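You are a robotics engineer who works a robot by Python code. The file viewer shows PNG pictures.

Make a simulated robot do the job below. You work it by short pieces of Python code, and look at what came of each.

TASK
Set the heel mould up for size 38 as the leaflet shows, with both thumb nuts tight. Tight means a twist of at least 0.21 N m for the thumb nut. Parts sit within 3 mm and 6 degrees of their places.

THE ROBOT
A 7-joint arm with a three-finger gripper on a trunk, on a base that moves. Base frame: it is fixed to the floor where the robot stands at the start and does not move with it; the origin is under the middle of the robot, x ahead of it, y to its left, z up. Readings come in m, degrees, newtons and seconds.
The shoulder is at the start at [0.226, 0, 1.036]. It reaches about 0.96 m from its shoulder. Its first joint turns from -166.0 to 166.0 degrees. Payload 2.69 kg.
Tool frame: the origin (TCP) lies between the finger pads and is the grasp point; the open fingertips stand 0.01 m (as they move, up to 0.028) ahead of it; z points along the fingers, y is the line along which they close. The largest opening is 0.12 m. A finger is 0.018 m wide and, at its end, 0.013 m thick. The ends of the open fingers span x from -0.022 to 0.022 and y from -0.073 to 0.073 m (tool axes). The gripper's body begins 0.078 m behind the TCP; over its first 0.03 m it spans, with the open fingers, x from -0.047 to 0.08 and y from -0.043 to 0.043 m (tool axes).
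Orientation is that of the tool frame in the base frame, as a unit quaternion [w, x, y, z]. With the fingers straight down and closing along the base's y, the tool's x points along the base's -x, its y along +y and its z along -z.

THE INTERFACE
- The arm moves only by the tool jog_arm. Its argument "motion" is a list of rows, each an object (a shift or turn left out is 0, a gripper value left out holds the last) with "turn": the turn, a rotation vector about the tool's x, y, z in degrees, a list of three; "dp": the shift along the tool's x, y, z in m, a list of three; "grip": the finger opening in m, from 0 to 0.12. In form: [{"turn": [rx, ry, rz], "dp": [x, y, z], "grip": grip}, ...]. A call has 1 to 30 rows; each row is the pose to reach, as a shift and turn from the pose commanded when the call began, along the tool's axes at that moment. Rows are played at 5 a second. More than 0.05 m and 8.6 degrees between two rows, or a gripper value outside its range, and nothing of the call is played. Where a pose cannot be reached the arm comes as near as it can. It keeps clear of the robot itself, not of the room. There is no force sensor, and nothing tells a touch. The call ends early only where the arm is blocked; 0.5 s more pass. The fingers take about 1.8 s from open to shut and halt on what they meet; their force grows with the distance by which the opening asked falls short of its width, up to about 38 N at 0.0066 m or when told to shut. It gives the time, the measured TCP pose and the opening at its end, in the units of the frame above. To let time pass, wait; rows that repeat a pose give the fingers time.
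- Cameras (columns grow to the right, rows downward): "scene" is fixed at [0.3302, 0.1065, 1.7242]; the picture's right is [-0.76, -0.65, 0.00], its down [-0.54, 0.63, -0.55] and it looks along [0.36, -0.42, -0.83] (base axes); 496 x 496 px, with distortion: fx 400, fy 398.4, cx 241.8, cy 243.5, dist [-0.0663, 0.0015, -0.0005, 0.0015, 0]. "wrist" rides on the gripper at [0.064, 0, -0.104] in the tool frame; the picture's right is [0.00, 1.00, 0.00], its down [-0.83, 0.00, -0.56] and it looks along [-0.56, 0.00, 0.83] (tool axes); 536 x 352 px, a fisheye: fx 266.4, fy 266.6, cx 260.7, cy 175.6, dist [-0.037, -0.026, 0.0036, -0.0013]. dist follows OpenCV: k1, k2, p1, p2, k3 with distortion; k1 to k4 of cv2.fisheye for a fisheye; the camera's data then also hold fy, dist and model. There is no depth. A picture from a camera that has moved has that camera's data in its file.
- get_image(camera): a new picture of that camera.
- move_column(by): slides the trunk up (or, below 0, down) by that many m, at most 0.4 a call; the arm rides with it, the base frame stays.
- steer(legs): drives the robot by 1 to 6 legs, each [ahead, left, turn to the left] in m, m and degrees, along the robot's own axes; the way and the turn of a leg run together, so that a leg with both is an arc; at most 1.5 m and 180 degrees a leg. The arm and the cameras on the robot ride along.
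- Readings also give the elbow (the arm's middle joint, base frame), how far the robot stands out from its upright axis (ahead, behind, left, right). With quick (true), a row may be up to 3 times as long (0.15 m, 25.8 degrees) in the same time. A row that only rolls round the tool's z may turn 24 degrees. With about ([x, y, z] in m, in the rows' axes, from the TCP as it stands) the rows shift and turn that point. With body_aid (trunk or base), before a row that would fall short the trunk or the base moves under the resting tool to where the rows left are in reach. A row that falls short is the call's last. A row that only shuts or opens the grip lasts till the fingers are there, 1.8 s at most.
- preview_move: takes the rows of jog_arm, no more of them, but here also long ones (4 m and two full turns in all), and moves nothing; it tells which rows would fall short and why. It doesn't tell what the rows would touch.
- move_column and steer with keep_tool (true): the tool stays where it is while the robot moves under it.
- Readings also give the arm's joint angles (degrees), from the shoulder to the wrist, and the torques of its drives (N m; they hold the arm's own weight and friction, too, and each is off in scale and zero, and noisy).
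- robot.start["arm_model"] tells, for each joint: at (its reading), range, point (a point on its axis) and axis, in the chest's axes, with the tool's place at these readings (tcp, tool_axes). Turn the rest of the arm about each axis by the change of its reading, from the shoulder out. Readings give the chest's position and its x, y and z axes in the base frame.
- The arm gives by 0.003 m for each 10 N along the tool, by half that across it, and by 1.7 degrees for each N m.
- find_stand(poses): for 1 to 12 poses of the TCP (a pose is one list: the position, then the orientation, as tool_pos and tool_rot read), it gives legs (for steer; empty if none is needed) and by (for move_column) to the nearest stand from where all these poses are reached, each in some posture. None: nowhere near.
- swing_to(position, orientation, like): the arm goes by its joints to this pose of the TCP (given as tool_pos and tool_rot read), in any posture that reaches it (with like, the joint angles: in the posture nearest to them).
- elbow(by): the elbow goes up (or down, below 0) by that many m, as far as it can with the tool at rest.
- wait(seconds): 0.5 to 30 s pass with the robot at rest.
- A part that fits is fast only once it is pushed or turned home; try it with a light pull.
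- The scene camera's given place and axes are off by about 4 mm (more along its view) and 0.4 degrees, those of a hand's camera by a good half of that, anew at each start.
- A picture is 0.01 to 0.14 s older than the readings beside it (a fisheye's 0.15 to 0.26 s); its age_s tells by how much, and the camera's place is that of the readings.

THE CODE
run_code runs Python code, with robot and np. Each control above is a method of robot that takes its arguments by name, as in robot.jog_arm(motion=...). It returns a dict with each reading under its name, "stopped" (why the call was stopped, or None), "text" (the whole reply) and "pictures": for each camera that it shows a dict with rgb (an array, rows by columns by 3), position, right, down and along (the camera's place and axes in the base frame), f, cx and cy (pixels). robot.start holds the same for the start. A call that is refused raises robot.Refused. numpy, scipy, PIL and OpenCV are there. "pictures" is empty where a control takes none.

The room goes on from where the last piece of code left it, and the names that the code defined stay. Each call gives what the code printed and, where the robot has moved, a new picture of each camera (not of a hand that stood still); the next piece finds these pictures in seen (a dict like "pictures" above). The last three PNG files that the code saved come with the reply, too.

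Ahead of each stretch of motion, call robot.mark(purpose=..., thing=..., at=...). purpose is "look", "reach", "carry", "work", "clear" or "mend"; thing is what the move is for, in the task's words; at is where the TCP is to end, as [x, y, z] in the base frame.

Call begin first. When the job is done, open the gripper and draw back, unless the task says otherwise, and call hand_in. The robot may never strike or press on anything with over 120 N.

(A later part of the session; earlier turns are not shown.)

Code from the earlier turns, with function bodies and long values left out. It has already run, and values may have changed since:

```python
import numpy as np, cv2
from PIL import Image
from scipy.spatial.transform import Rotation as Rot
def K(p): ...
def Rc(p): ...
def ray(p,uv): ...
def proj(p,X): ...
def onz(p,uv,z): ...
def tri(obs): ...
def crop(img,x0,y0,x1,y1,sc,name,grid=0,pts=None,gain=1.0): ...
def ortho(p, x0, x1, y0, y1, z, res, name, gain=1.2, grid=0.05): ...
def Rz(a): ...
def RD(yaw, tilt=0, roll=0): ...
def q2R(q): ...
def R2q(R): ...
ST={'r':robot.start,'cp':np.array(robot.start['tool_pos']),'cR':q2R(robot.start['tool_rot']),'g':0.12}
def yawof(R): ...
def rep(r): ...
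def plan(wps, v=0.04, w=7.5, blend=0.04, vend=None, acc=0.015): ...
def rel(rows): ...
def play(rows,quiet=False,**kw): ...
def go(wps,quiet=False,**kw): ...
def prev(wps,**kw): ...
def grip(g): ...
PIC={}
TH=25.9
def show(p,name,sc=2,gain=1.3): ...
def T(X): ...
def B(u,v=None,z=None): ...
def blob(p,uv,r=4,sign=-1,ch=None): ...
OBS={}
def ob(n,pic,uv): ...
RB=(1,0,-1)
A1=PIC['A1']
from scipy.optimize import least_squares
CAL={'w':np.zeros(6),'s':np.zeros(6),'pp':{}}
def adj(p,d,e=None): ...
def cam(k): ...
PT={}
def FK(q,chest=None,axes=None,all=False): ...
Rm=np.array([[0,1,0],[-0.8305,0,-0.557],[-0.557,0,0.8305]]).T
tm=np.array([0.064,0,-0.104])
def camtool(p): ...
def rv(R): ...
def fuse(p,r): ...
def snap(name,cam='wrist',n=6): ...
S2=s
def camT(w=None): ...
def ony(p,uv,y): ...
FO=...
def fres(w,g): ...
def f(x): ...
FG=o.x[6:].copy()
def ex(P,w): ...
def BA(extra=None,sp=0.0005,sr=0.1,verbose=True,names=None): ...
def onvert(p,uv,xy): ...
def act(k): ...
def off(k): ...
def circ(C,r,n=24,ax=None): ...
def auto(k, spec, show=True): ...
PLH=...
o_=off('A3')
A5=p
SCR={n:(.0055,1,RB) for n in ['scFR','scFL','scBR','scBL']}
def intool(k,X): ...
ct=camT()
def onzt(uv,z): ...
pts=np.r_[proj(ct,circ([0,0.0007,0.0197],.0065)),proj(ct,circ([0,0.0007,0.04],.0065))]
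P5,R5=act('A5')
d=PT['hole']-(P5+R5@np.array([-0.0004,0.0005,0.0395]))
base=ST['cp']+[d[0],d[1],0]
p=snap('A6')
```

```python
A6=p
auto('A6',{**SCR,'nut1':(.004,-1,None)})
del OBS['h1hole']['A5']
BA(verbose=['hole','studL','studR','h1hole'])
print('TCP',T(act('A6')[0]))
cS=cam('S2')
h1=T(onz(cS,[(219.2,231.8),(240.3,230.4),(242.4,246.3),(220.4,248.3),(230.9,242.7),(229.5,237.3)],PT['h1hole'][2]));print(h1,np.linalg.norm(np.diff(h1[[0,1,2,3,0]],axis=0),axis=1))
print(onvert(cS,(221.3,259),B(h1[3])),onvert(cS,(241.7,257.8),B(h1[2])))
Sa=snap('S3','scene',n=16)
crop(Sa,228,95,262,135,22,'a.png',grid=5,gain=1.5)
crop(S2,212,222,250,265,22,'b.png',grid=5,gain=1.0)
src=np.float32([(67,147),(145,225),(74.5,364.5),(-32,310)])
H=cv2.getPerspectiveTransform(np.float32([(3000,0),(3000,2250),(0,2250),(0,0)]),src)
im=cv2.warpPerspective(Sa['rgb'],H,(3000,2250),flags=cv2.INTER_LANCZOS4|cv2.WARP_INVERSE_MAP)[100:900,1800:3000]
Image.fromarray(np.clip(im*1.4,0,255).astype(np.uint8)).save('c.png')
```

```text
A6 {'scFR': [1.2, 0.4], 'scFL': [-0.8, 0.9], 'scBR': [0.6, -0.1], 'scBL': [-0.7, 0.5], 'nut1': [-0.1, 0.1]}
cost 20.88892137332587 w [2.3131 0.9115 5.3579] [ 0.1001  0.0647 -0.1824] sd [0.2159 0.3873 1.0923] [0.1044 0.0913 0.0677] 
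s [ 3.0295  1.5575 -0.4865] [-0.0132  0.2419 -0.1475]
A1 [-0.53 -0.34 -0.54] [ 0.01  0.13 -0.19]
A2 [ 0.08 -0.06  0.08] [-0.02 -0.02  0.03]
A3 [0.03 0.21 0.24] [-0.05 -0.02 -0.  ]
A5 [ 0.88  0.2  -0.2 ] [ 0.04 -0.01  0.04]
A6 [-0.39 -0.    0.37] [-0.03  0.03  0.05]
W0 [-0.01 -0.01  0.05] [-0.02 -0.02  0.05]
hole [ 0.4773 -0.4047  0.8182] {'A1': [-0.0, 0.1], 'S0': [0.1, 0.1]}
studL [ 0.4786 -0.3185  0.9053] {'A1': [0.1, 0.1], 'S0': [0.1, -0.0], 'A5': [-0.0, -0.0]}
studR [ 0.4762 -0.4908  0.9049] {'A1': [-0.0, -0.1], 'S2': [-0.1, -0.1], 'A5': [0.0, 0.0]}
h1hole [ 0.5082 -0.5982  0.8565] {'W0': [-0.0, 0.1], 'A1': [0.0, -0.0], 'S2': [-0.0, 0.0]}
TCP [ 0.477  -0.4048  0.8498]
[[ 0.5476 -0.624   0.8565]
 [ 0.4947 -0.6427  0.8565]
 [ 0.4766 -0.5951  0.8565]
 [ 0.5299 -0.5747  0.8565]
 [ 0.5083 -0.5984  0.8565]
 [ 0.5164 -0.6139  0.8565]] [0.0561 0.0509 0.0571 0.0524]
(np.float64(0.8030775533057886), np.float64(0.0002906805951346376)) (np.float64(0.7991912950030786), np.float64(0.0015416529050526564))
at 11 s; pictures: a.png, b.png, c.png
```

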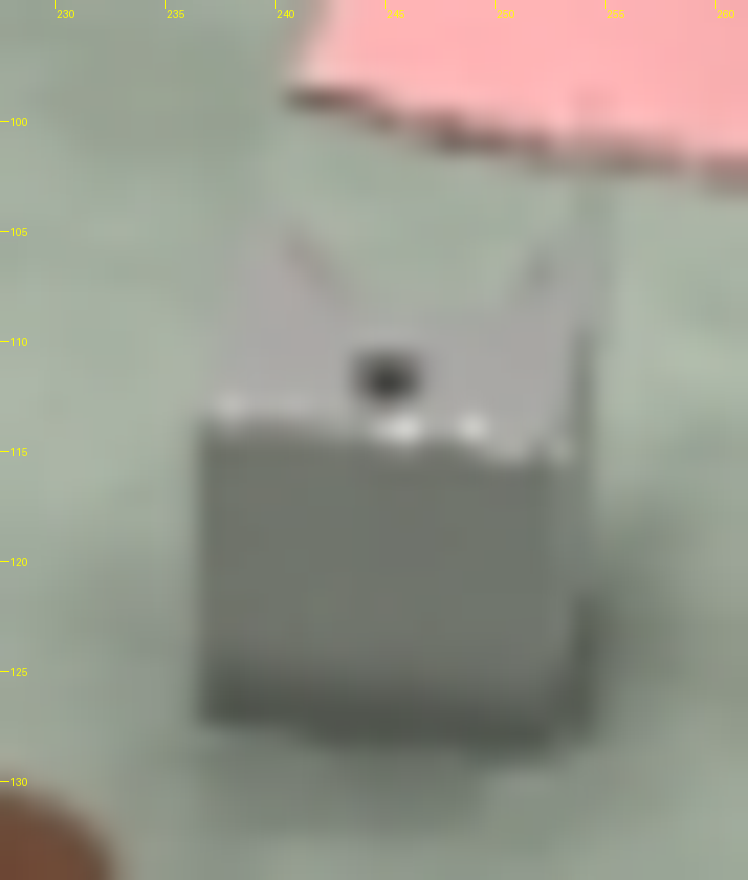

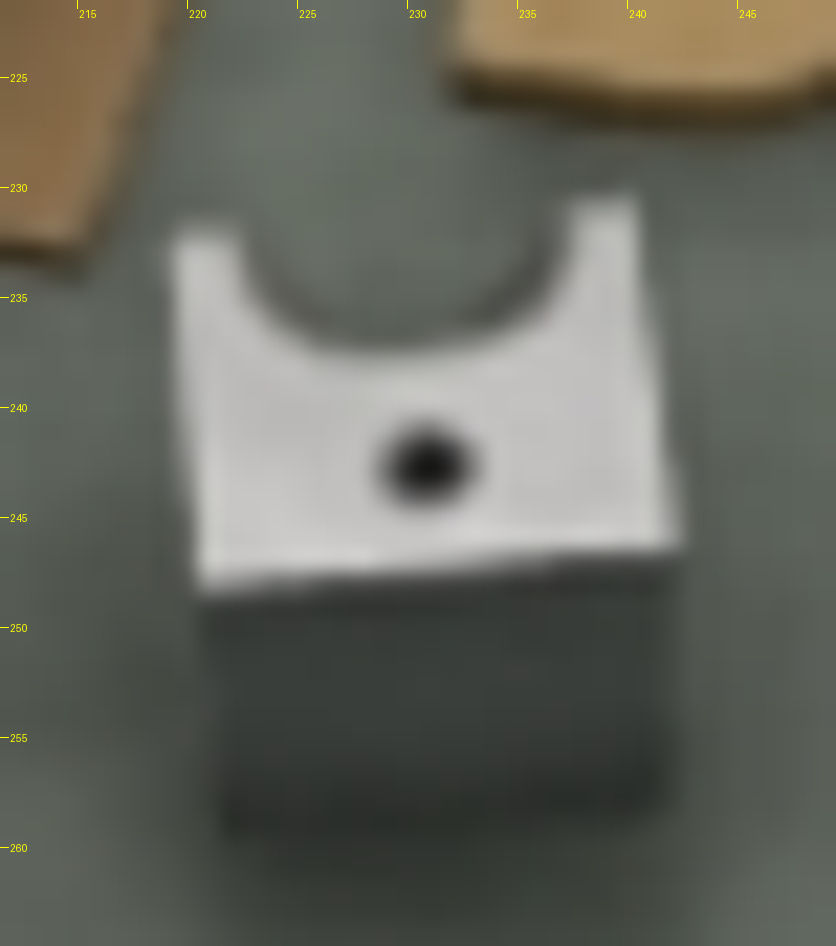

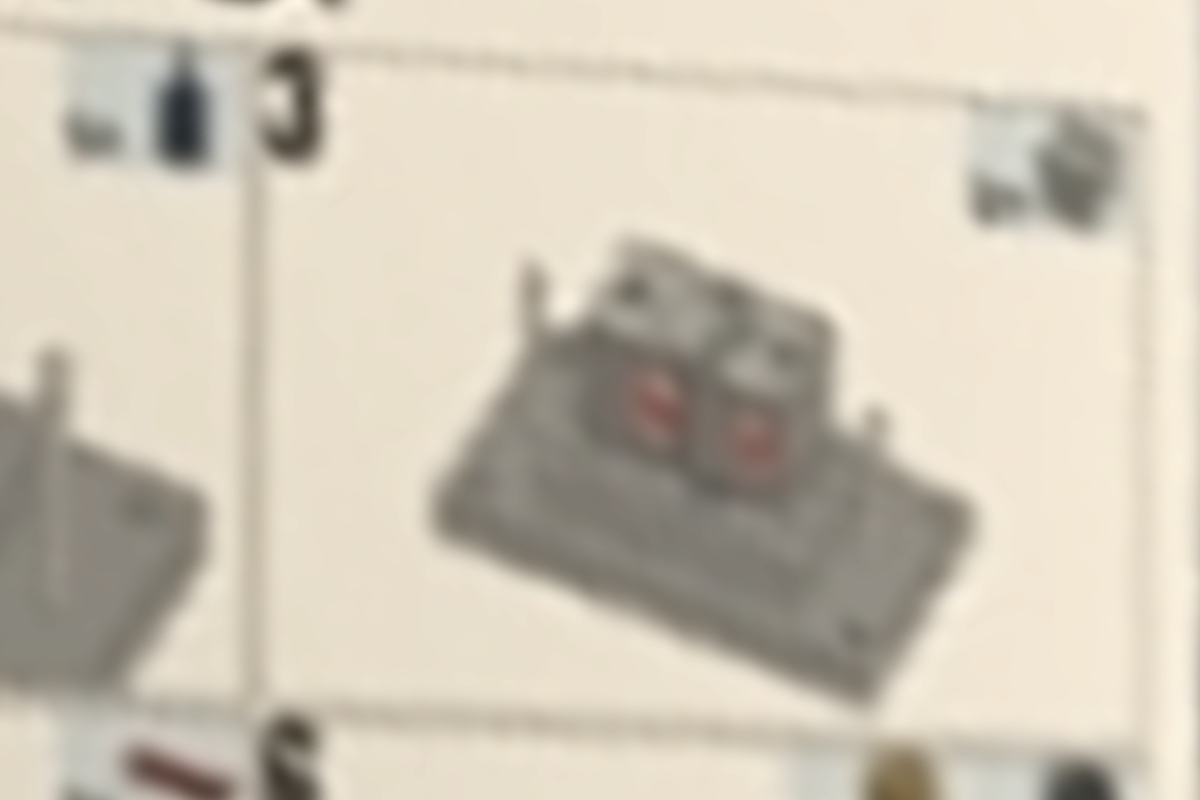

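```python
def onv(p,uv,v):
    d=T(ray(p,uv));o=T(p['position']);return o+d*(v-o[1])/d[1]
def onu(p,uv,u):
    d=T(ray(p,uv));o=T(p['position']);return o+d*(u-o[0])/d[0]
a=T(onz(cS,[(74.5,364.5),(145,225),(157,194.5),(202.5,108.5),(218,78.5),(246.5,25)],0.80));print(a)
print('leaf1 top',onv(cS,(67,147),a[1][1]+0.003),'leaf2 top',onv(cS,(87,116),a[2][1]),onv(cS,(151.5,33),a[3][1]))
st=T(onz(cS,[(262,162.5),(285,166.5),(293,140.5)],0.808));print('stand',st)
uc=(st[0][0]+st[1][0])/2;print('last',onu(cS,(278,133.5),uc),onu(cS,(289,77),uc))
print('h2',T(onz(cS,[(236.5,113.7),(253,115.5),(255,102),(245,111.8)],0.8565)))
print('table edge',T(onz(cS,[(229,441),(263,298),(300,178),(337,26)],0.80)))
MY=TH-0.9
h1c=np.array([0.5122,-0.6091,0.8565])
wp=[(ST['cp']+[0,0,0.04],RD(TH),0.03,0.03),(B(0.48,-0.43,0.965),RD(TH-10),0.05),(B(0.51,-0.57,0.965),RD(TH-60),0.085),(B(h1c[0],h1c[1],0.925),RD(TH-69.8),0.085)]
prev(wp)
```

```text
[[ 0.7824 -0.2098  0.8   ]
 [ 0.7737 -0.6303  0.8   ]
 [ 0.7823 -0.7465  0.8   ]
 [ 0.7738 -1.1693  0.8   ]
 [ 0.7722 -1.3592  0.8   ]
 [ 0.7663 -1.7843  0.8   ]]
leaf1 top [ 0.9172 -0.6273  1.07  ] leaf2 top [ 0.9268 -0.7465  1.0662] [ 0.9228 -1.1693  1.0628]
stand [[ 0.5041 -0.9505  0.808 ]
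 [ 0.4299 -0.9521  0.808 ]
 [ 0.4273 -1.0772  0.808 ]]
last [ 0.467  -0.9834  0.908 ] [ 0.467  -1.0974  1.0275]
h2 [[ 0.6289 -1.1033  0.8565]
 [ 0.5734 -1.1084  0.8565]
 [ 0.5838 -1.1801  0.8565]
 [ 0.6039 -1.1202  0.8565]]
table edge [[ 0.3895 -0.1464  0.8   ]
 [ 0.3954 -0.4917  0.8   ]
 [ 0.3759 -0.9233  0.8   ]
 [ 0.3725 -1.8878  0.8   ]]
13 rows
every row is in reach
at 11 s; pictures: scene, wrist
```

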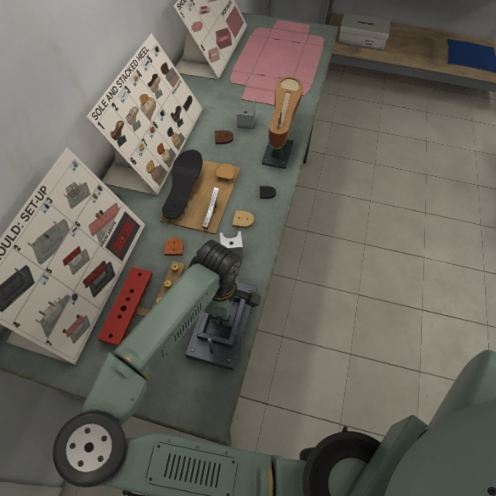

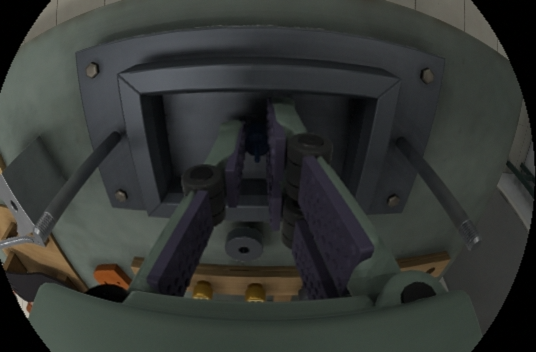

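```python
robot.mark(purpose='clear',thing='core pin',at=(ST['cp']+[0,0,0.1]).tolist())
grip(0.026)
robot.mark(purpose='reach',thing='mould half',at=B(h1c[0],h1c[1],0.862).tolist())
wp=[(B(0.477,-0.405,0.962),RD(TH),0.04),(B(0.505,-0.56,0.962),RD(TH-60),0.08),(B(h1c[0],h1c[1],0.915)-off('A5'),RD(TH-69.8),0.085)]
r=go(wp,blend=0.035)
p=snap('B1');s=snap('S4','scene')
def box(c,ang,hw,hd,z):
    a=np.radians(ang);f=np.array([np.cos(a),np.sin(a),0]);l=np.array([-np.sin(a),np.cos(a),0])
    return np.array([B(np.array([c[0],c[1],z])+f*i*hd+l*j*hw) for i,j in [(1,1),(1,-1),(-1,-1),(-1,1)]])
pts=proj(cam('B1'),np.r_[box(h1c,-69.8,.0283,.0258,.8565),box(h1c,-69.8,.0283,.0258,.80),[PT['h1hole']]])
crop(p,0,0,536,352,2.4,'a.png',grid=20,gain=1.2,pts=pts)
crop(p,180,40,340,200,7,'b.png',grid=10,gain=1.2,pts=pts)
crop(s,195,285,255,350,14,'c.png',grid=10,gain=1.5)
```

```text
t 12.1 pos [0.6061, -0.1577, 0.8512] yaw 25.77 z [-0.003  -0.0048 -1.    ] w 0.0249 stopped None
  meas-cmd mm [ 1.3 -0.4  2.6] rot [0.17 0.27 0.13] q [-39.0, 101.4, 88.6, 121.5, 79.4, 85.1, 72.1] tq [-1.64, 13.55, -6.77, -0.66, -0.25, 0.62, 0.1] elbow [0.5227, 0.1972, 1.1096]
t 15.3 pos [0.726, -0.3242, 0.9152] yaw -44.15 z [-0.01    0.0019 -0.9999] w 0.0844 stopped None
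  meas-cmd mm [ 0.5  1.  -0.8] rot [0.32 0.49 0.26] q [-6.0, 99.7, 84.8, 76.6, 81.2, 97.5, 152.4] tq [-2.26, 20.81, -9.13, -0.26, 0.14, 0.26, 0.14] elbow [0.5832, 0.0039, 1.1007]
B1 cam [ 1.8 -0.6 -1.3] [ 0.2   0.5  -0.06] fk [ 1.3  0.3 -1.2] [0.32 0.48 0.13] read [ 0.9  0.7 -0.8] [0.32 0.49 0.26]
at 15 s; pictures: scene, wrist, a.png, b.png, c.png
```

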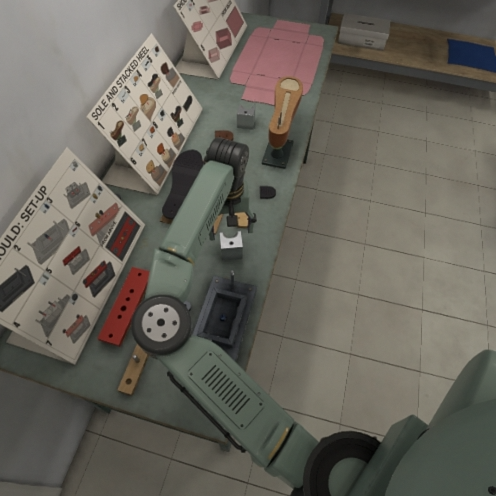

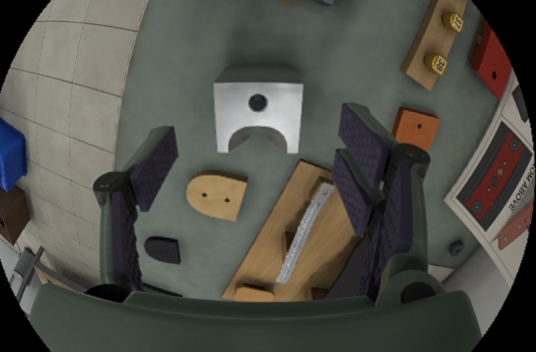

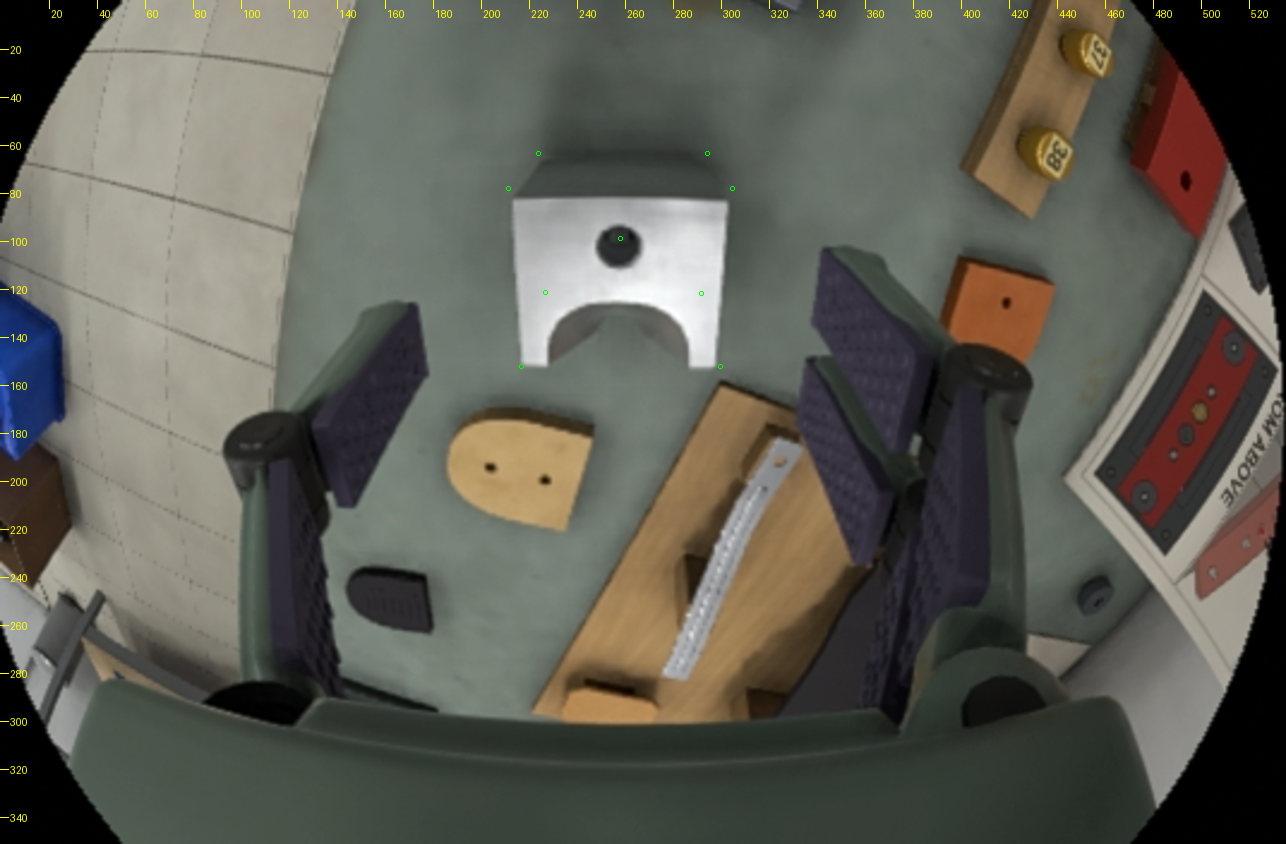

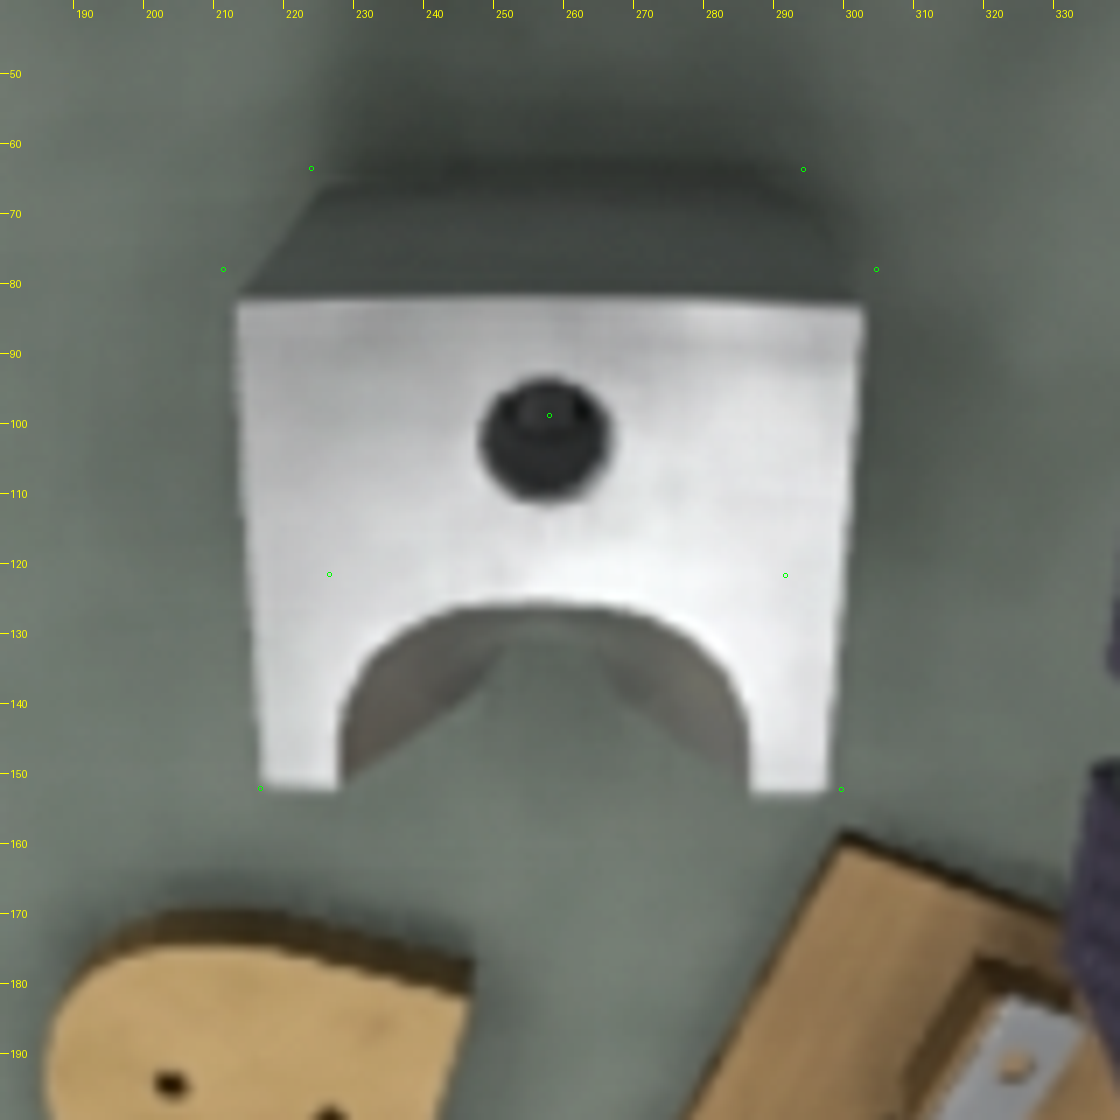

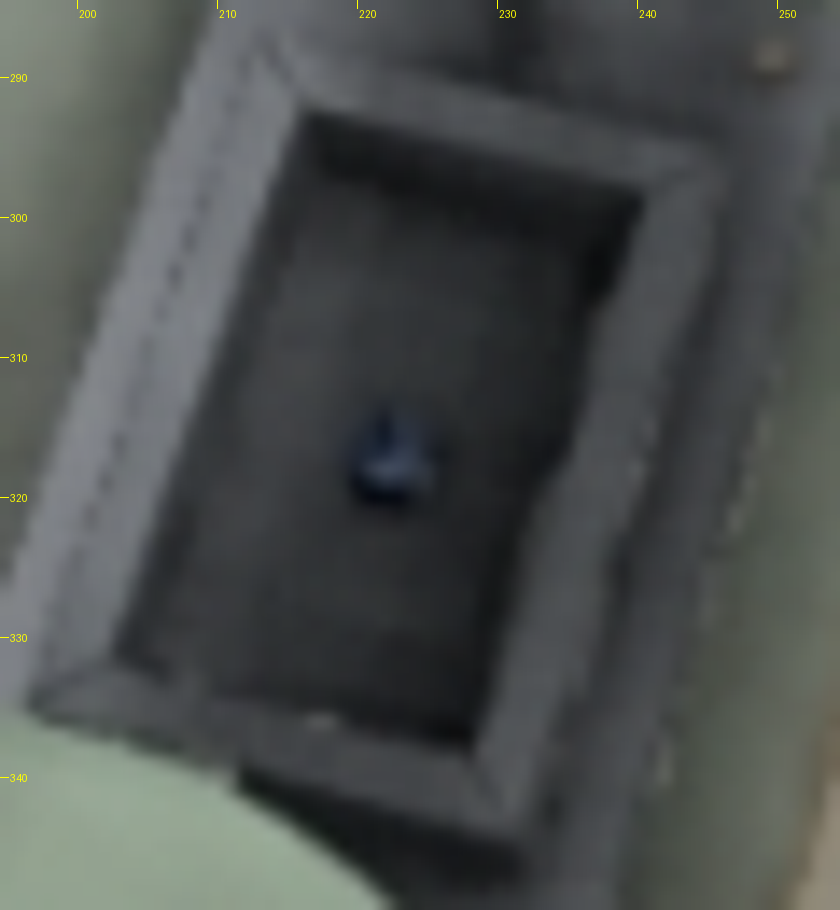

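```python
B1=p
auto('B1',{'l1':(.002,-1,(1,0,0)),'l2':(.002,-1,(1,0,0)),'o2':(.002,-1,(1,0,0)),'pR':PLH['pR']})
ob('h1hole','B1',(257.4,102.4))
for n,b,s2 in [('h1BL',(213.2,83),(242.4,246.3)),('h1BR',(303.1,83.4),(220.4,248.3)),('h1FL',(216.8,151.8),(240.3,230.4)),('h1FR',(297.8,153),(219.3,231.8))]:
    ob(n,'B1',b);ob(n,'S2',s2)
ob('h1BL','A1',(85,123.3));ob('h1BL','W0',(303.8,252));ob('h1BR','W0',(318.6,262.2))
ob('nut2','B1',blob(B1,(457,249.5),2.5))
BA(verbose=['h1hole','h1BL','h1BR','h1FL','h1FR','l1','l2','o2','pR','hole'])
c=cam('B1');zt=PT['h1hole'][2]
h=T(onz(c,[(213.2,83),(303.1,83.4),(297.8,153),(216.8,151.8)],zt));print(h,np.linalg.norm(np.diff(h[[0,1,2,3,0]],axis=0),axis=1))
f=(h[2]+h[3]-h[0]-h[1]);l=h[1]+h[2]-h[0]-h[3];print(np.degrees(np.arctan2(f[1],f[0])),np.degrees(np.arctan2(l[1],l[0]))-90,h.mean(0))
print(T(onz(c,[(248,102.4),(266.8,102.4),(257.4,93.4),(257.4,111.4)],zt)),onvert(c,(257.4,98),PT['h1hole']))
print(onvert(c,(226.3,66),B(h[0])))
print('nut2',T(onz(c,(457,249.5),0.8131)),T(act('B1')[0]),yawof(act('B1')[1])-TH)
crop(B1,420,200,520,300,10,'a.png',grid=10,gain=1.6)
```

```text
B1 {'l1': [-1.7, 0.3], 'l2': [-1.2, -0.0], 'o2': [-2.7, 3.7], 'pR': [-2.2, 5.0]}
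cost 49.20852780515416 w [2.1906 1.1646 4.4359] [ 0.1978  0.1179 -0.1575] sd [0.1864 0.3647 0.9103] [0.0876 0.0784 0.0586] 
s [ 4.2397  0.7903 -1.8192] [-0.0336  0.2062 -0.0928]
A1 [-0.43 -0.68 -0.53] [ 0.01  0.11 -0.27]
A2 [ 0.35 -0.01  0.03] [ 0.01 -0.03  0.05]
A3 [0.21 0.35 0.09] [-0.01 -0.01  0.02]
A5 [ 0.84 -0.07 -0.39] [ 0.06  0.02 -0.03]
A6 [-0.47 -0.22  0.13] [-0.01  0.04 -0.01]
B1 [-0.39  0.99  0.7 ] [0.01 0.   0.29]
W0 [-0.03 -0.36 -0.03] [-0.07 -0.   -0.1 ]
pR [ 0.7184 -0.4672  0.8233] {'A1': [-1.0, -0.1], 'S0': [0.1, -0.4], 'W0': [-0.3, 0.0], 'A2': [0.1, 0.2], 'A3': [0.2, -0.0], 'B1': [0.2, -1.0]}
hole [ 0.4769 -0.4049  0.8183] {'A1': [-0.0, 0.1], 'S0': [0.1, 0.1]}
l1 [ 0.5189 -0.7204  0.8065] {'S0': [0.3, 0.1], 'W0': [0.1, 0.1], 'A1': [0.1, -0.2], 'B1': [0.1, 0.2]}
l2 [ 0.495  -0.7223  0.8068] {'S0': [0.2, 0.2], 'W0': [0.2, -0.0], 'A1': [0.2, -0.1], 'B1': [0.0, 0.3]}
o2 [ 0.6659 -0.5717  0.8046] {'S0': [-0.2, -0.4], 'W0': [-0.1, 0.1], 'A1': [-0.3, -0.0], 'A5': [0.0, -0.3], 'B1': [0.2, -0.2]}
h1hole [ 0.5082 -0.5996  0.8556] {'W0': [-0.2, 0.1], 'A1': [0.1, 0.1], 'S2': [-0.1, -0.1], 'B1': [-0.1, -0.0]}
h1BL [ 0.4777 -0.5971  0.8538] {'B1': [-0.0, -0.1], 'S2': [-0.4, 0.0], 'A1': [-0.0, 0.1], 'W0': [-0.8, 0.1]}
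h1BR [ 0.5308 -0.578   0.8524] {'B1': [-0.0, 0.0], 'S2': [-0.1, -0.1], 'W0': [0.1, -0.1]}
h1FL [ 0.4941 -0.6408  0.8591] {'B1': [-0.0, 0.0], 'S2': [-0.2, 0.2]}
h1FR [ 0.5454 -0.6216  0.8605] {'B1': [0.0, 0.0], 'S2': [0.2, 0.2]}
[[ 0.4779 -0.5967  0.8556]
 [ 0.5301 -0.5774  0.8556]
 [ 0.547  -0.6238  0.8556]
 [ 0.4941 -0.6427  0.8556]] [0.0556 0.0493 0.0561 0.0488]
-70.3091103003692 -70.04134356381446 [ 0.5123 -0.6102  0.8556]
[[ 0.5027 -0.6017  0.8556]
 [ 0.5138 -0.5976  0.8556]
 [ 0.5062 -0.594   0.8556]
 [ 0.5104 -0.6054  0.8556]] (np.float64(0.8457622098454991), np.float64(0.00011745220444538895))
(np.float64(0.7907054806152528), np.float64(5.219965884707296e-05))
nut2 [ 0.8874 -0.6976  0.8131] [ 0.5114 -0.6082  0.9156] -69.62127779785345
at 15 s; pictures: a.png
```

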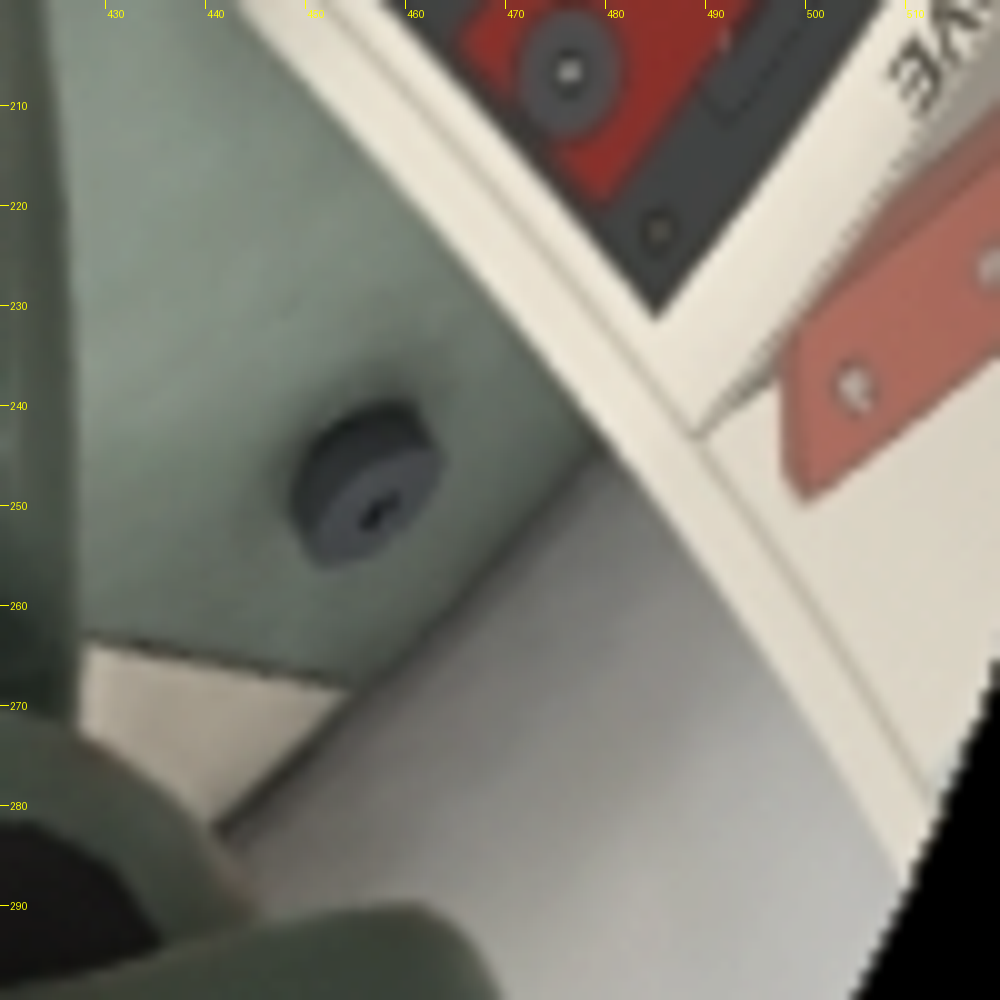

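```python
print(OBS['pR']['B1'],OBS['o2']['B1'])
ob('nut2','B1',(457.2,250.4))
ob('br1','B1',(438,63.3));ob('br2','B1',(455.5,21.5))
BA(sp=0.0008,sr=0.25,verbose=['h1hole','h1BL','h1BR','h1FL','h1FR','l1','l2','o2','pR','hole','br1','br2'])
crop(B1,400,0,536,140,7,'a.png',grid=10,gain=1.6,pts=np.r_[[OBS['pR']['B1'],OBS['o2']['B1']],proj(cam('B1'),[PT['br1'],PT['br2'],PT['pdR']])])
```

```text
(np.float64(493.74), np.float64(74.96)) (np.float64(419.02), np.float64(125.85))
cost 39.62543241409525 w [2.0846 1.0579 4.77  ] [ 0.1562  0.1672 -0.1709] sd [0.2427 0.4312 0.9967] [0.1343 0.1049 0.0697] 
s [ 3.7749  0.3132 -1.5024] [-0.0744  0.2254 -0.0769]
A1 [-0.3  -0.79 -0.76] [ 0.    0.19 -0.36]
A2 [ 0.34 -0.15 -0.04] [ 0.1  -0.12  0.03]
A3 [0.2  0.43 0.01] [-0.    0.02  0.01]
A5 [ 0.92 -0.22 -0.66] [ 0.11  0.05 -0.06]
A6 [-0.41 -0.28 -0.08] [-0.02  0.15 -0.06]
B1 [-0.38  1.38  1.64] [0.2  0.14 0.43]
W0 [-0.21 -0.35 -0.11] [-0.08  0.05 -0.12]
pR [ 0.7183 -0.4665  0.8231] {'A1': [-0.4, 0.2], 'S0': [0.0, -0.2], 'W0': [-0.1, 0.0], 'A2': [-0.0, 0.2], 'A3': [0.1, 0.0], 'B1': [-0.2, -0.6]}
hole [ 0.4771 -0.405   0.8177] {'A1': [-0.0, 0.1], 'S0': [0.1, 0.1]}
br1 [ 0.6362 -0.5091  0.8265] {'A1': [-0.1, -0.6], 'S0': [0.2, 0.3], 'B1': [0.4, 0.1]}
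br2 [ 0.6379 -0.4587  0.8271] {'A1': [-0.1, -0.4], 'S0': [-0.2, -0.2], 'A2': [0.1, -0.3], 'B1': [0.9, 0.0]}
l1 [ 0.5192 -0.7206  0.8056] {'S0': [0.2, 0.1], 'W0': [0.0, 0.0], 'A1': [0.1, 0.0], 'B1': [0.0, 0.1]}
l2 [ 0.4952 -0.7226  0.806 ] {'S0': [0.1, 0.2], 'W0': [0.1, -0.1], 'A1': [0.2, 0.0], 'B1': [-0.0, 0.2]}
o2 [ 0.6655 -0.5711  0.8047] {'S0': [-0.2, -0.3], 'W0': [0.0, 0.2], 'A1': [-0.1, 0.2], 'A5': [0.1, 0.0], 'B1': [-0.3, -0.2]}
h1hole [ 0.5083 -0.5996  0.8551] {'W0': [-0.2, 0.0], 'A1': [0.1, 0.1], 'S2': [-0.0, -0.1], 'B1': [-0.1, -0.0]}
h1BL [ 0.4775 -0.5971  0.8534] {'B1': [0.0, -0.2], 'S2': [-0.3, 0.0], 'A1': [-0.1, 0.0], 'W0': [-0.8, 0.1]}
h1BR [ 0.531  -0.5777  0.852 ] {'B1': [-0.1, 0.0], 'S2': [-0.1, -0.0], 'W0': [0.2, -0.1]}
h1FL [ 0.4942 -0.6413  0.8582] {'B1': [-0.0, 0.0], 'S2': [-0.1, 0.1]}
h1FR [ 0.5455 -0.6213  0.8608] {'B1': [0.0, 0.0], 'S2': [0.1, 0.1]}
at 15 s; pictures: a.png
```

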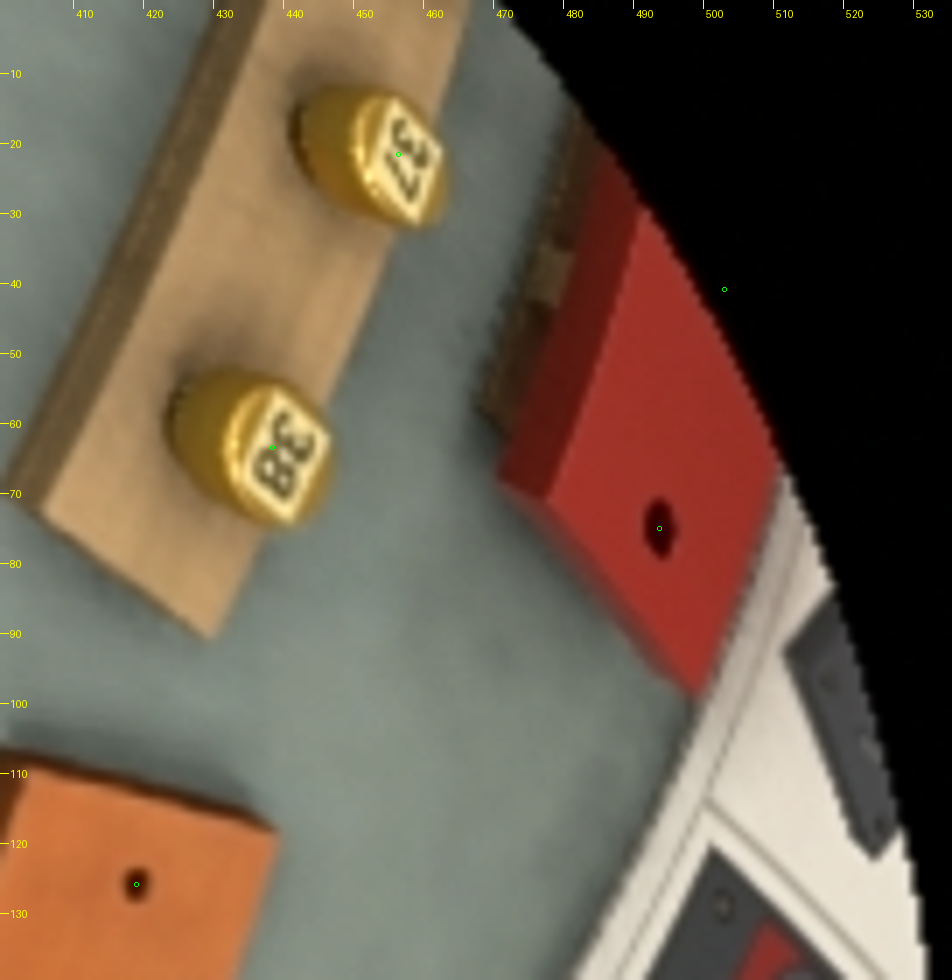

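```python
from scipy.sparse import lil_matrix
CAL['w']=np.r_[CAL['w'][:6],np.zeros(4)];CAL['s']=np.r_[CAL['s'][:6],np.zeros(4)]
def adj(p,d,e=None):
    q=dict(p);R=Rc(p);t=p['position']+R@d[:3];R=R@Rot.from_rotvec(d[3:6]).as_matrix()
    if e is not None:
        E=Rot.from_rotvec(e[3:6]).as_matrix();t=p['tp']+E@(t-p['tp'])+e[:3];R=E@R
    q['position']=t;q['right'],q['down'],q['along']=R.T
    if len(d)>6:
        q['f']=p['f']*(1+d[6]);q['fy']=p['fy']*(1+d[6]);q['cx']=p['cx']+d[7]*300;q['cy']=p['cy']+d[8]*300;q['dist']=np.array(p['dist'],float).copy();q['dist'][0]+=d[9]
    return q
def camT(w=None):
    p=dict(PIC['A1']);p['position']=tm.copy();p['right'],p['down'],p['along']=Rm.T;return adj(p,CAL['w'] if w is None else w)
CAL['g']=FG.copy()
def BA(sp=0.0008,sr=0.2,verbose=True,si=0.004,pics=False):
    names=[n for n in OBS if len(OBS[n])>1];wp=sorted({k for n in names for k in OBS[n] if PIC[k]['model']=='fisheye'})
    allp=sorted({k for n in names for k in OBS[n]})
    X0=np.array([tri([(cam(k),v) for k,v in OBS[n].items()])[0] for n in names])
    idx={k:[i for i,n in enumerate(names) if k in OBS[n]] for k in allp};uv={k:np.array([OBS[names[i]][k] for i in idx[k]]) for k in allp}
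    sg={k:np.array([SIG.get(names[i],.25) for i in idx[k]])[:,None] for k in allp}
    o0=28;o1=o0+6*len(wp)
    def un(x): return x[:10],x[10:20],x[20:28],{k:x[o0+6*i:o0+6+6*i] for i,k in enumerate(wp)},x[o1:].reshape(-1,3)
    def rob(e): return np.sign(e)*np.sqrt(2*2*(np.sqrt(1+e*e/2)-1))
    def f(x):
        w,s,g,pp,X=un(x)
        r=[rob(fres(w,g).ravel()/.5),w[:3]/np.array([.0025,.0025,.004]),w[3:6]/np.radians(.25),w[6:]/si,[(g[2]-.01)/.0005,(g[1]-.013)/.0003,g[5]/.0005,g[6]/.0005],s[:3]/np.array([.004,.004,.007]),s[3:6]/np.radians(.4),s[6:]/si]
        for k in wp: r+=[pp[k][:3]/PIC[k].get('sp',sp),pp[k][3:]/np.radians(PIC[k].get('sr',sr))]
        for k in allp:
            c=adj(PIC[k],w,pp[k]) if k in pp else adj(PIC[k],s)
            r.append(rob(((np.atleast_2d(proj(c,X[idx[k]]))-uv[k])/sg[k]).ravel()))
        return np.concatenate(r)
    x=np.r_[CAL['w'],CAL['s'],CAL['g'],np.concatenate([CAL['pp'].get(k,np.zeros(6)) for k in wp]),X0.ravel()]
    r0=f(x);m=len(r0);nh=len(FO)*2+10+4+10
    Sp=np.zeros((m,len(x)),bool);Sp[:nh,:28]=1
    for i,k in enumerate(wp): Sp[nh+6*i:nh+6*i+6,o0+6*i:o0+6*i+6]=1
    a=nh+6*len(wp)
    for k in allp:
        for i in idx[k]:
            if k in wp: j=wp.index(k);Sp[a:a+2,:10]=1;Sp[a:a+2,o0+6*j:o0+6*j+6]=1
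            else: Sp[a:a+2,10:20]=1
            Sp[a:a+2,o1+3*i:o1+3*i+3]=1;a+=2
    groups=[[i] for i in range(28)]+[list(range(o0+j,o1,6)) for j in range(6)]+[list(range(o1+j,len(x),3)) for j in range(3)]
    def jac(x):
        r0=f(x);J=np.zeros((m,len(x)))
        for gp in groups:
            y=x.copy();y[gp]+=1e-7;d=(f(y)-r0)/1e-7;J[:,gp]=d[:,None]*Sp[:,gp]
        return J
    o=least_squares(f,x,jac,x_scale=1e-3,max_nfev=25);w,s,g,pp,X=un(o.x);CAL.update(w=w,s=s,g=g);CAL['pp'].update(pp)
    sd=np.sqrt(np.diag(np.linalg.inv(o.jac.T@o.jac)))
    print('cost %.1f'%o.cost,'w',(w[:3]*1000).round(2),np.degrees(w[3:6]).round(2),w[6:],'s',(s[:3]*1000).round(2),np.degrees(s[3:6]).round(2),s[6:])
    if pics: print('sd',sd[:20],'g',g*1000)
    for k in wp:
        if pics is True or (pics and k in pics): print(k,(T(pp[k][:3])*1000).round(2),np.degrees(T(pp[k][3:])).round(2))
    for n,x in zip(names,X):
        PT[n]=x
        if verbose is True or (verbose and n in verbose): print(n,T(x),{k:(proj(cam(k),x)-v).round(1).tolist() for k,v in OBS[n].items()})
SIG={n:.6 for n in OBS if n[:2] in('h1','br','in','ou','rk','pl','sp') and n!='h1hole'}
ob('br1','B1',(439.8,64.5));ob('br2','B1',(457.5,22))
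BA(verbose=['h1hole','h1BL','h1BR','h1FL','h1FR','l1','l2','o2','pR','hole','br1','br2'],pics=True)
```

```text
cost 48.6 w [1.99 0.93 4.83] [-0.03  0.08 -0.19] [ 0.0012 -0.0019  0.002  -0.0016] s [ 3.81 -0.46 -0.65] [-0.08  0.16 -0.07] [-0.0012 -0.0014 -0.0007 -0.    ]
sd [0.0002 0.0004 0.001  0.0026 0.0029 0.001  0.0027 0.0023 0.0023 0.0018 0.0025 0.0026 0.0037 0.0035 0.0034 0.0018 0.0035 0.0036 0.0037 0.0039] g [ 8.7661 12.8838  9.9702 28.4309 46.6437  0.36    0.3667  1.6443]
A1 [-0.45 -0.88 -0.59] [-0.01  0.17 -0.35]
A2 [ 0.43 -0.1  -0.03] [-0.02 -0.04  0.09]
A3 [0.32 0.45 0.19] [-0.02  0.01  0.03]
A5 [ 1.04 -0.32 -0.56] [ 0.1   0.05 -0.07]
A6 [-0.28 -0.39  0.02] [-0.03  0.12 -0.06]
B1 [-0.62  1.63  1.09] [0.03 0.02 0.49]
W0 [-0.29 -0.35 -0.13] [-0.06  0.05 -0.14]
pR [ 0.7184 -0.4662  0.8233] {'A1': [-0.3, 0.1], 'S0': [-0.0, -0.1], 'W0': [-0.0, -0.0], 'A2': [0.0, -0.0], 'A3': [0.1, -0.0], 'B1': [0.1, -0.2]}
hole [ 0.4773 -0.405   0.8178] {'A1': [-0.0, 0.0], 'S0': [0.1, 0.1]}
br1 [ 0.6371 -0.5091  0.8272] {'A1': [-0.1, -0.1], 'S0': [-0.1, 0.1], 'B1': [0.1, -0.0]}
br2 [ 0.6381 -0.4583  0.8279] {'A1': [0.0, -0.1], 'S0': [-0.3, -0.2], 'A2': [-0.0, -0.1], 'B1': [0.1, 0.0]}
l1 [ 0.5194 -0.7205  0.8057] {'S0': [0.2, 0.1], 'W0': [-0.0, 0.0], 'A1': [0.1, 0.0], 'B1': [0.0, 0.0]}
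l2 [ 0.4954 -0.7225  0.8061] {'S0': [0.1, 0.2], 'W0': [0.0, -0.1], 'A1': [0.1, 0.1], 'B1': [-0.1, 0.1]}
o2 [ 0.6654 -0.5709  0.8049] {'S0': [-0.1, -0.2], 'W0': [0.0, 0.1], 'A1': [-0.1, -0.0], 'A5': [0.1, -0.1], 'B1': [0.0, -0.1]}
h1hole [ 0.5081 -0.5994  0.8555] {'W0': [-0.1, 0.1], 'A1': [0.0, 0.0], 'S2': [-0.0, -0.0], 'B1': [-0.0, -0.0]}
h1BL [ 0.4776 -0.5968  0.8538] {'B1': [0.0, -0.2], 'S2': [-0.4, 0.0], 'A1': [-0.2, 0.0], 'W0': [-0.7, 0.1]}
h1BR [ 0.5306 -0.5776  0.8524] {'B1': [-0.0, 0.0], 'S2': [-0.0, -0.0], 'W0': [0.2, -0.1]}
h1FL [ 0.4942 -0.6404  0.8593] {'B1': [-0.1, 0.0], 'S2': [-0.2, 0.2]}
h1FR [ 0.5452 -0.621   0.8609] {'B1': [0.1, 0.1], 'S2': [0.2, 0.3]}
at 15 s; pictures: none, as the robot has not moved
```

```python
def blockpose(c,uv,zt):
    h=onz(c,uv,zt);f=(h[2]+h[3]-h[0]-h[1]);l=h[1]+h[2]-h[0]-h[3]
    a1=np.degrees(np.arctan2(f[1],f[0]));a2=(np.degrees(np.arctan2(l[1],l[0]))-90-a1+180)%360-180+a1
    print('sides',np.linalg.norm(np.diff(h[[0,1,2,3,0]],axis=0),axis=1),'ang',a1-TH,a2-TH,'centre',T(h.mean(0)));return h.mean(0),(a1+a2)/2
C,ang=blockpose(cam('B1'),[(213.2,83),(303.1,83.4),(297.8,153),(216.8,151.8)],0.8555)
Pa,Ra=act('B1');dy=ang-yawof(Ra);print(dy,T(off('B1')))
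tgt=np.array([C[0],C[1],0.859])-0.001*np.array([np.cos(np.radians(ang)),np.sin(np.radians(ang)),0])
yw=yawof(ST['cR'])+dy
r=go([(tgt-off('B1'),RD(yw),0.075)],v=0.025)
r=grip(0.045)
p=snap('B2')
crop(p,150,50,370,250,5,'a.png',grid=10,gain=1.2)
```

```text
sides [0.0556 0.0494 0.0561 0.0489] ang -70.05745965163476 -69.79472491590843 centre [ 0.5122 -0.6099  0.8555]
-0.5049981617446093 [0.0006 0.0019 0.    ]
t 16.2 pos [0.7254, -0.3248, 0.8583] yaw -44.67 z [-0.0034 -0.0029 -1.    ] w 0.0746 stopped None
  meas-cmd mm [-1.3  1.3 -0.7] rot [0.26 0.02 0.26] q [-6.7, 95.5, 88.2, 79.1, 84.7, 92.8, 152.1] tq [-1.65, 21.17, -9.92, 0.18, 0.19, 0.26, 0.11] elbow [0.5865, 0.01, 1.0736]
t 17.2 pos [0.7257, -0.3244, 0.8586] yaw -44.67 z [ 0.  0. -1.] w 0.0558 stopped None
  meas-cmd mm [-1.   1.7 -0.4] rot [0.   0.   0.26] q [-6.8, 95.5, 88.2, 79.1, 84.7, 92.8, 152.1] tq [-0.31, 21.24, -9.32, 0.38, -0.14, 0.33, 0.1] elbow [0.5865, 0.01, 1.0736]
B2 cam [ 1.2  1.6 -0.9] [ 0.12  0.18 -0.08] fk [ 1.2  0.9 -2.1] [0.21 0.11 0.21] read [-0.1  2.  -0.4] [0.   0.   0.26]
at 17 s; pictures: scene, wrist, a.png
```

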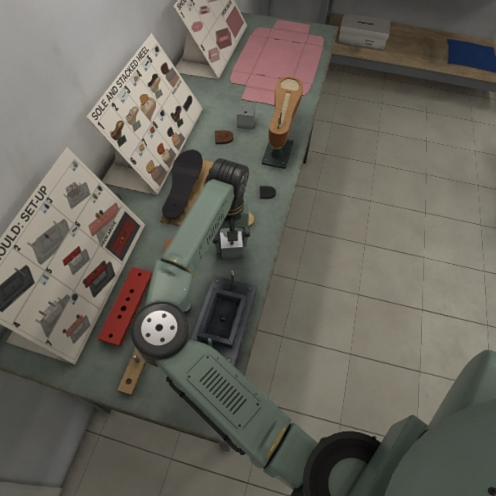

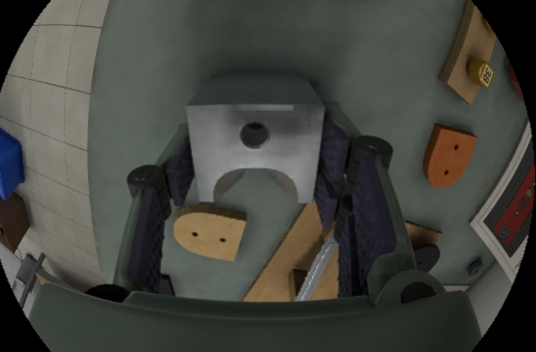

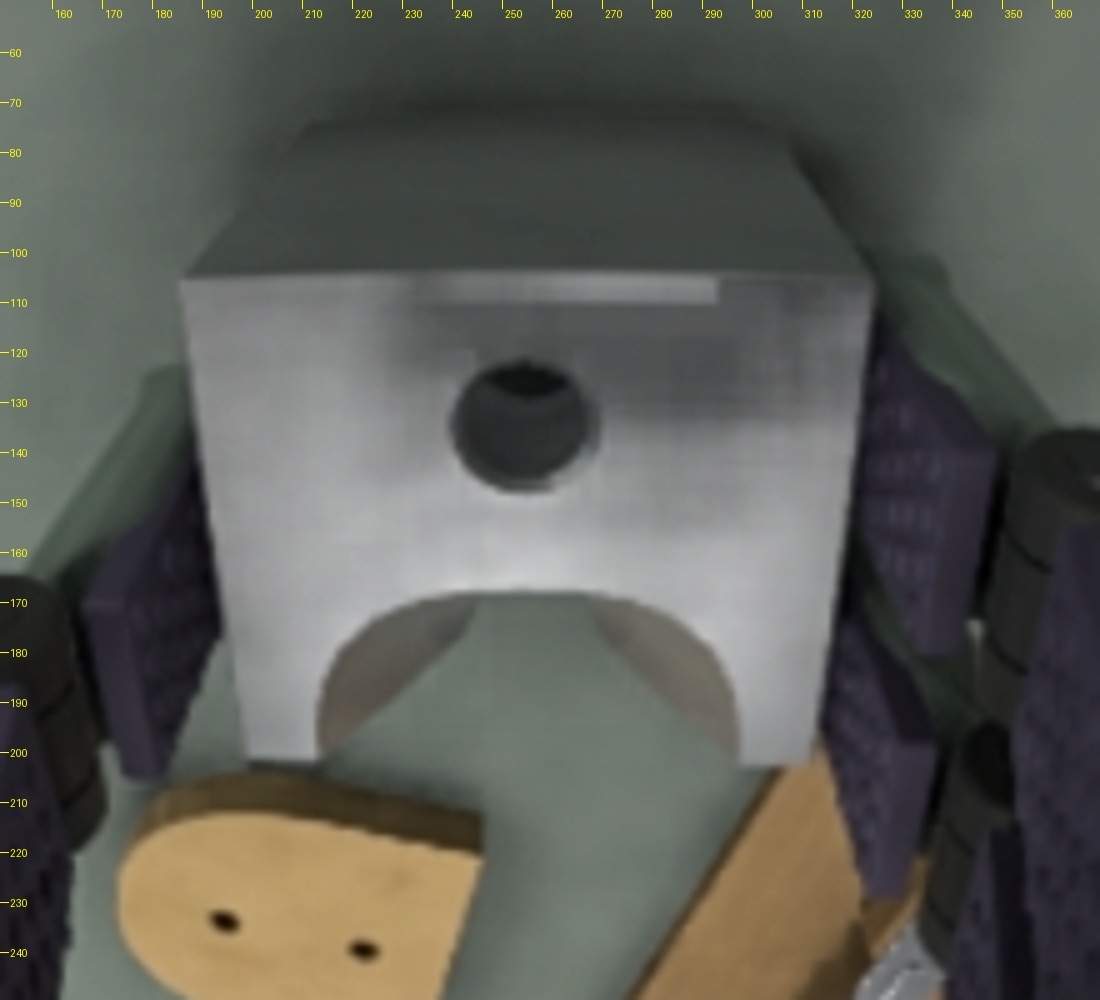

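```python
B2=p
def inhand(uv,W=0.056):
    ct=camT();z=0.003
    for i in range(5):
        h=onz(ct,uv,z);w=(np.linalg.norm(h[1]-h[0])+np.linalg.norm(h[2]-h[3]))/2;z=ct['position'][2]+(z-ct['position'][2])*W/w
    h=onz(ct,uv,z);f=h[2]+h[3]-h[0]-h[1];l=h[1]+h[2]-h[0]-h[3]
    print(h*1000,np.linalg.norm(np.diff(h[[0,1,2,3,0]],axis=0),axis=1)*1000,'centre',h.mean(0)*1000,'ang',np.degrees(np.arctan2(f[1],-f[0])),np.degrees(np.arctan2(l[0],l[1])));return h
hh=inhand([(185.5,106),(324.3,106.3),(311.5,202.6),(198.8,201.3)])
print(onz(camT(),[(254.4,134.6),(239,134.6),(269.8,134.6)],hh[0,2])*1000)
def MC():
    s=np.array([PT[n] for n in ['scFR','scFL','scBL','scBR']]);l=s[1]+s[2]-s[0]-s[3];c=s.mean(0);c[2]=PT['hole'][2]
    return c,np.degrees(np.arctan2(l[1],l[0]))-90
mc,my=MC();print(T(mc),my-TH)
def M(a,b,z):
    mc,my=MC();return np.array([mc[0],mc[1],0])+Rz(my)@np.array([a,b,z])
def rect(a,b,z,n=8):
    t=np.linspace(-1,1,n);return np.array([M(a*x,b*y,z) for x,y in [(i,j) for i in t for j in(-1,1)]+[(j,i) for i in t for j in(-1,1)]])
pts=proj(cam('A5'),np.r_[rect(.0285,.05,mc[2]),rect(.0315,.053,.8415)])
crop(A5,130,45,390,205,4.8,'a.png',grid=10,gain=2.2,pts=pts)
pts=proj(cam('A1'),np.r_[rect(.0285,.05,mc[2]),rect(.0315,.053,.8415)])
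crop(A1,185,55,335,155,8,'b.png',grid=10,gain=2,pts=pts)
```

```text
[[ 27.172  -28.2128  -0.0052]
 [ 27.0086  27.8549  -0.0052]
 [-22.5934  27.655   -0.0052]
 [-22.0846 -28.2747  -0.0052]] [56.068  49.6024 55.932  49.2566] centre [ 2.3757 -0.2444 -0.0052] ang -0.15178129748637026 -0.3438638803191414
[[13.7888 -0.2966 -0.0052]
 [13.8059 -6.696  -0.0052]
 [13.8192  6.0858 -0.0052]]
[ 0.4773 -0.4049  0.8178] -0.9568501919987185
at 17 s; pictures: a.png, b.png
```

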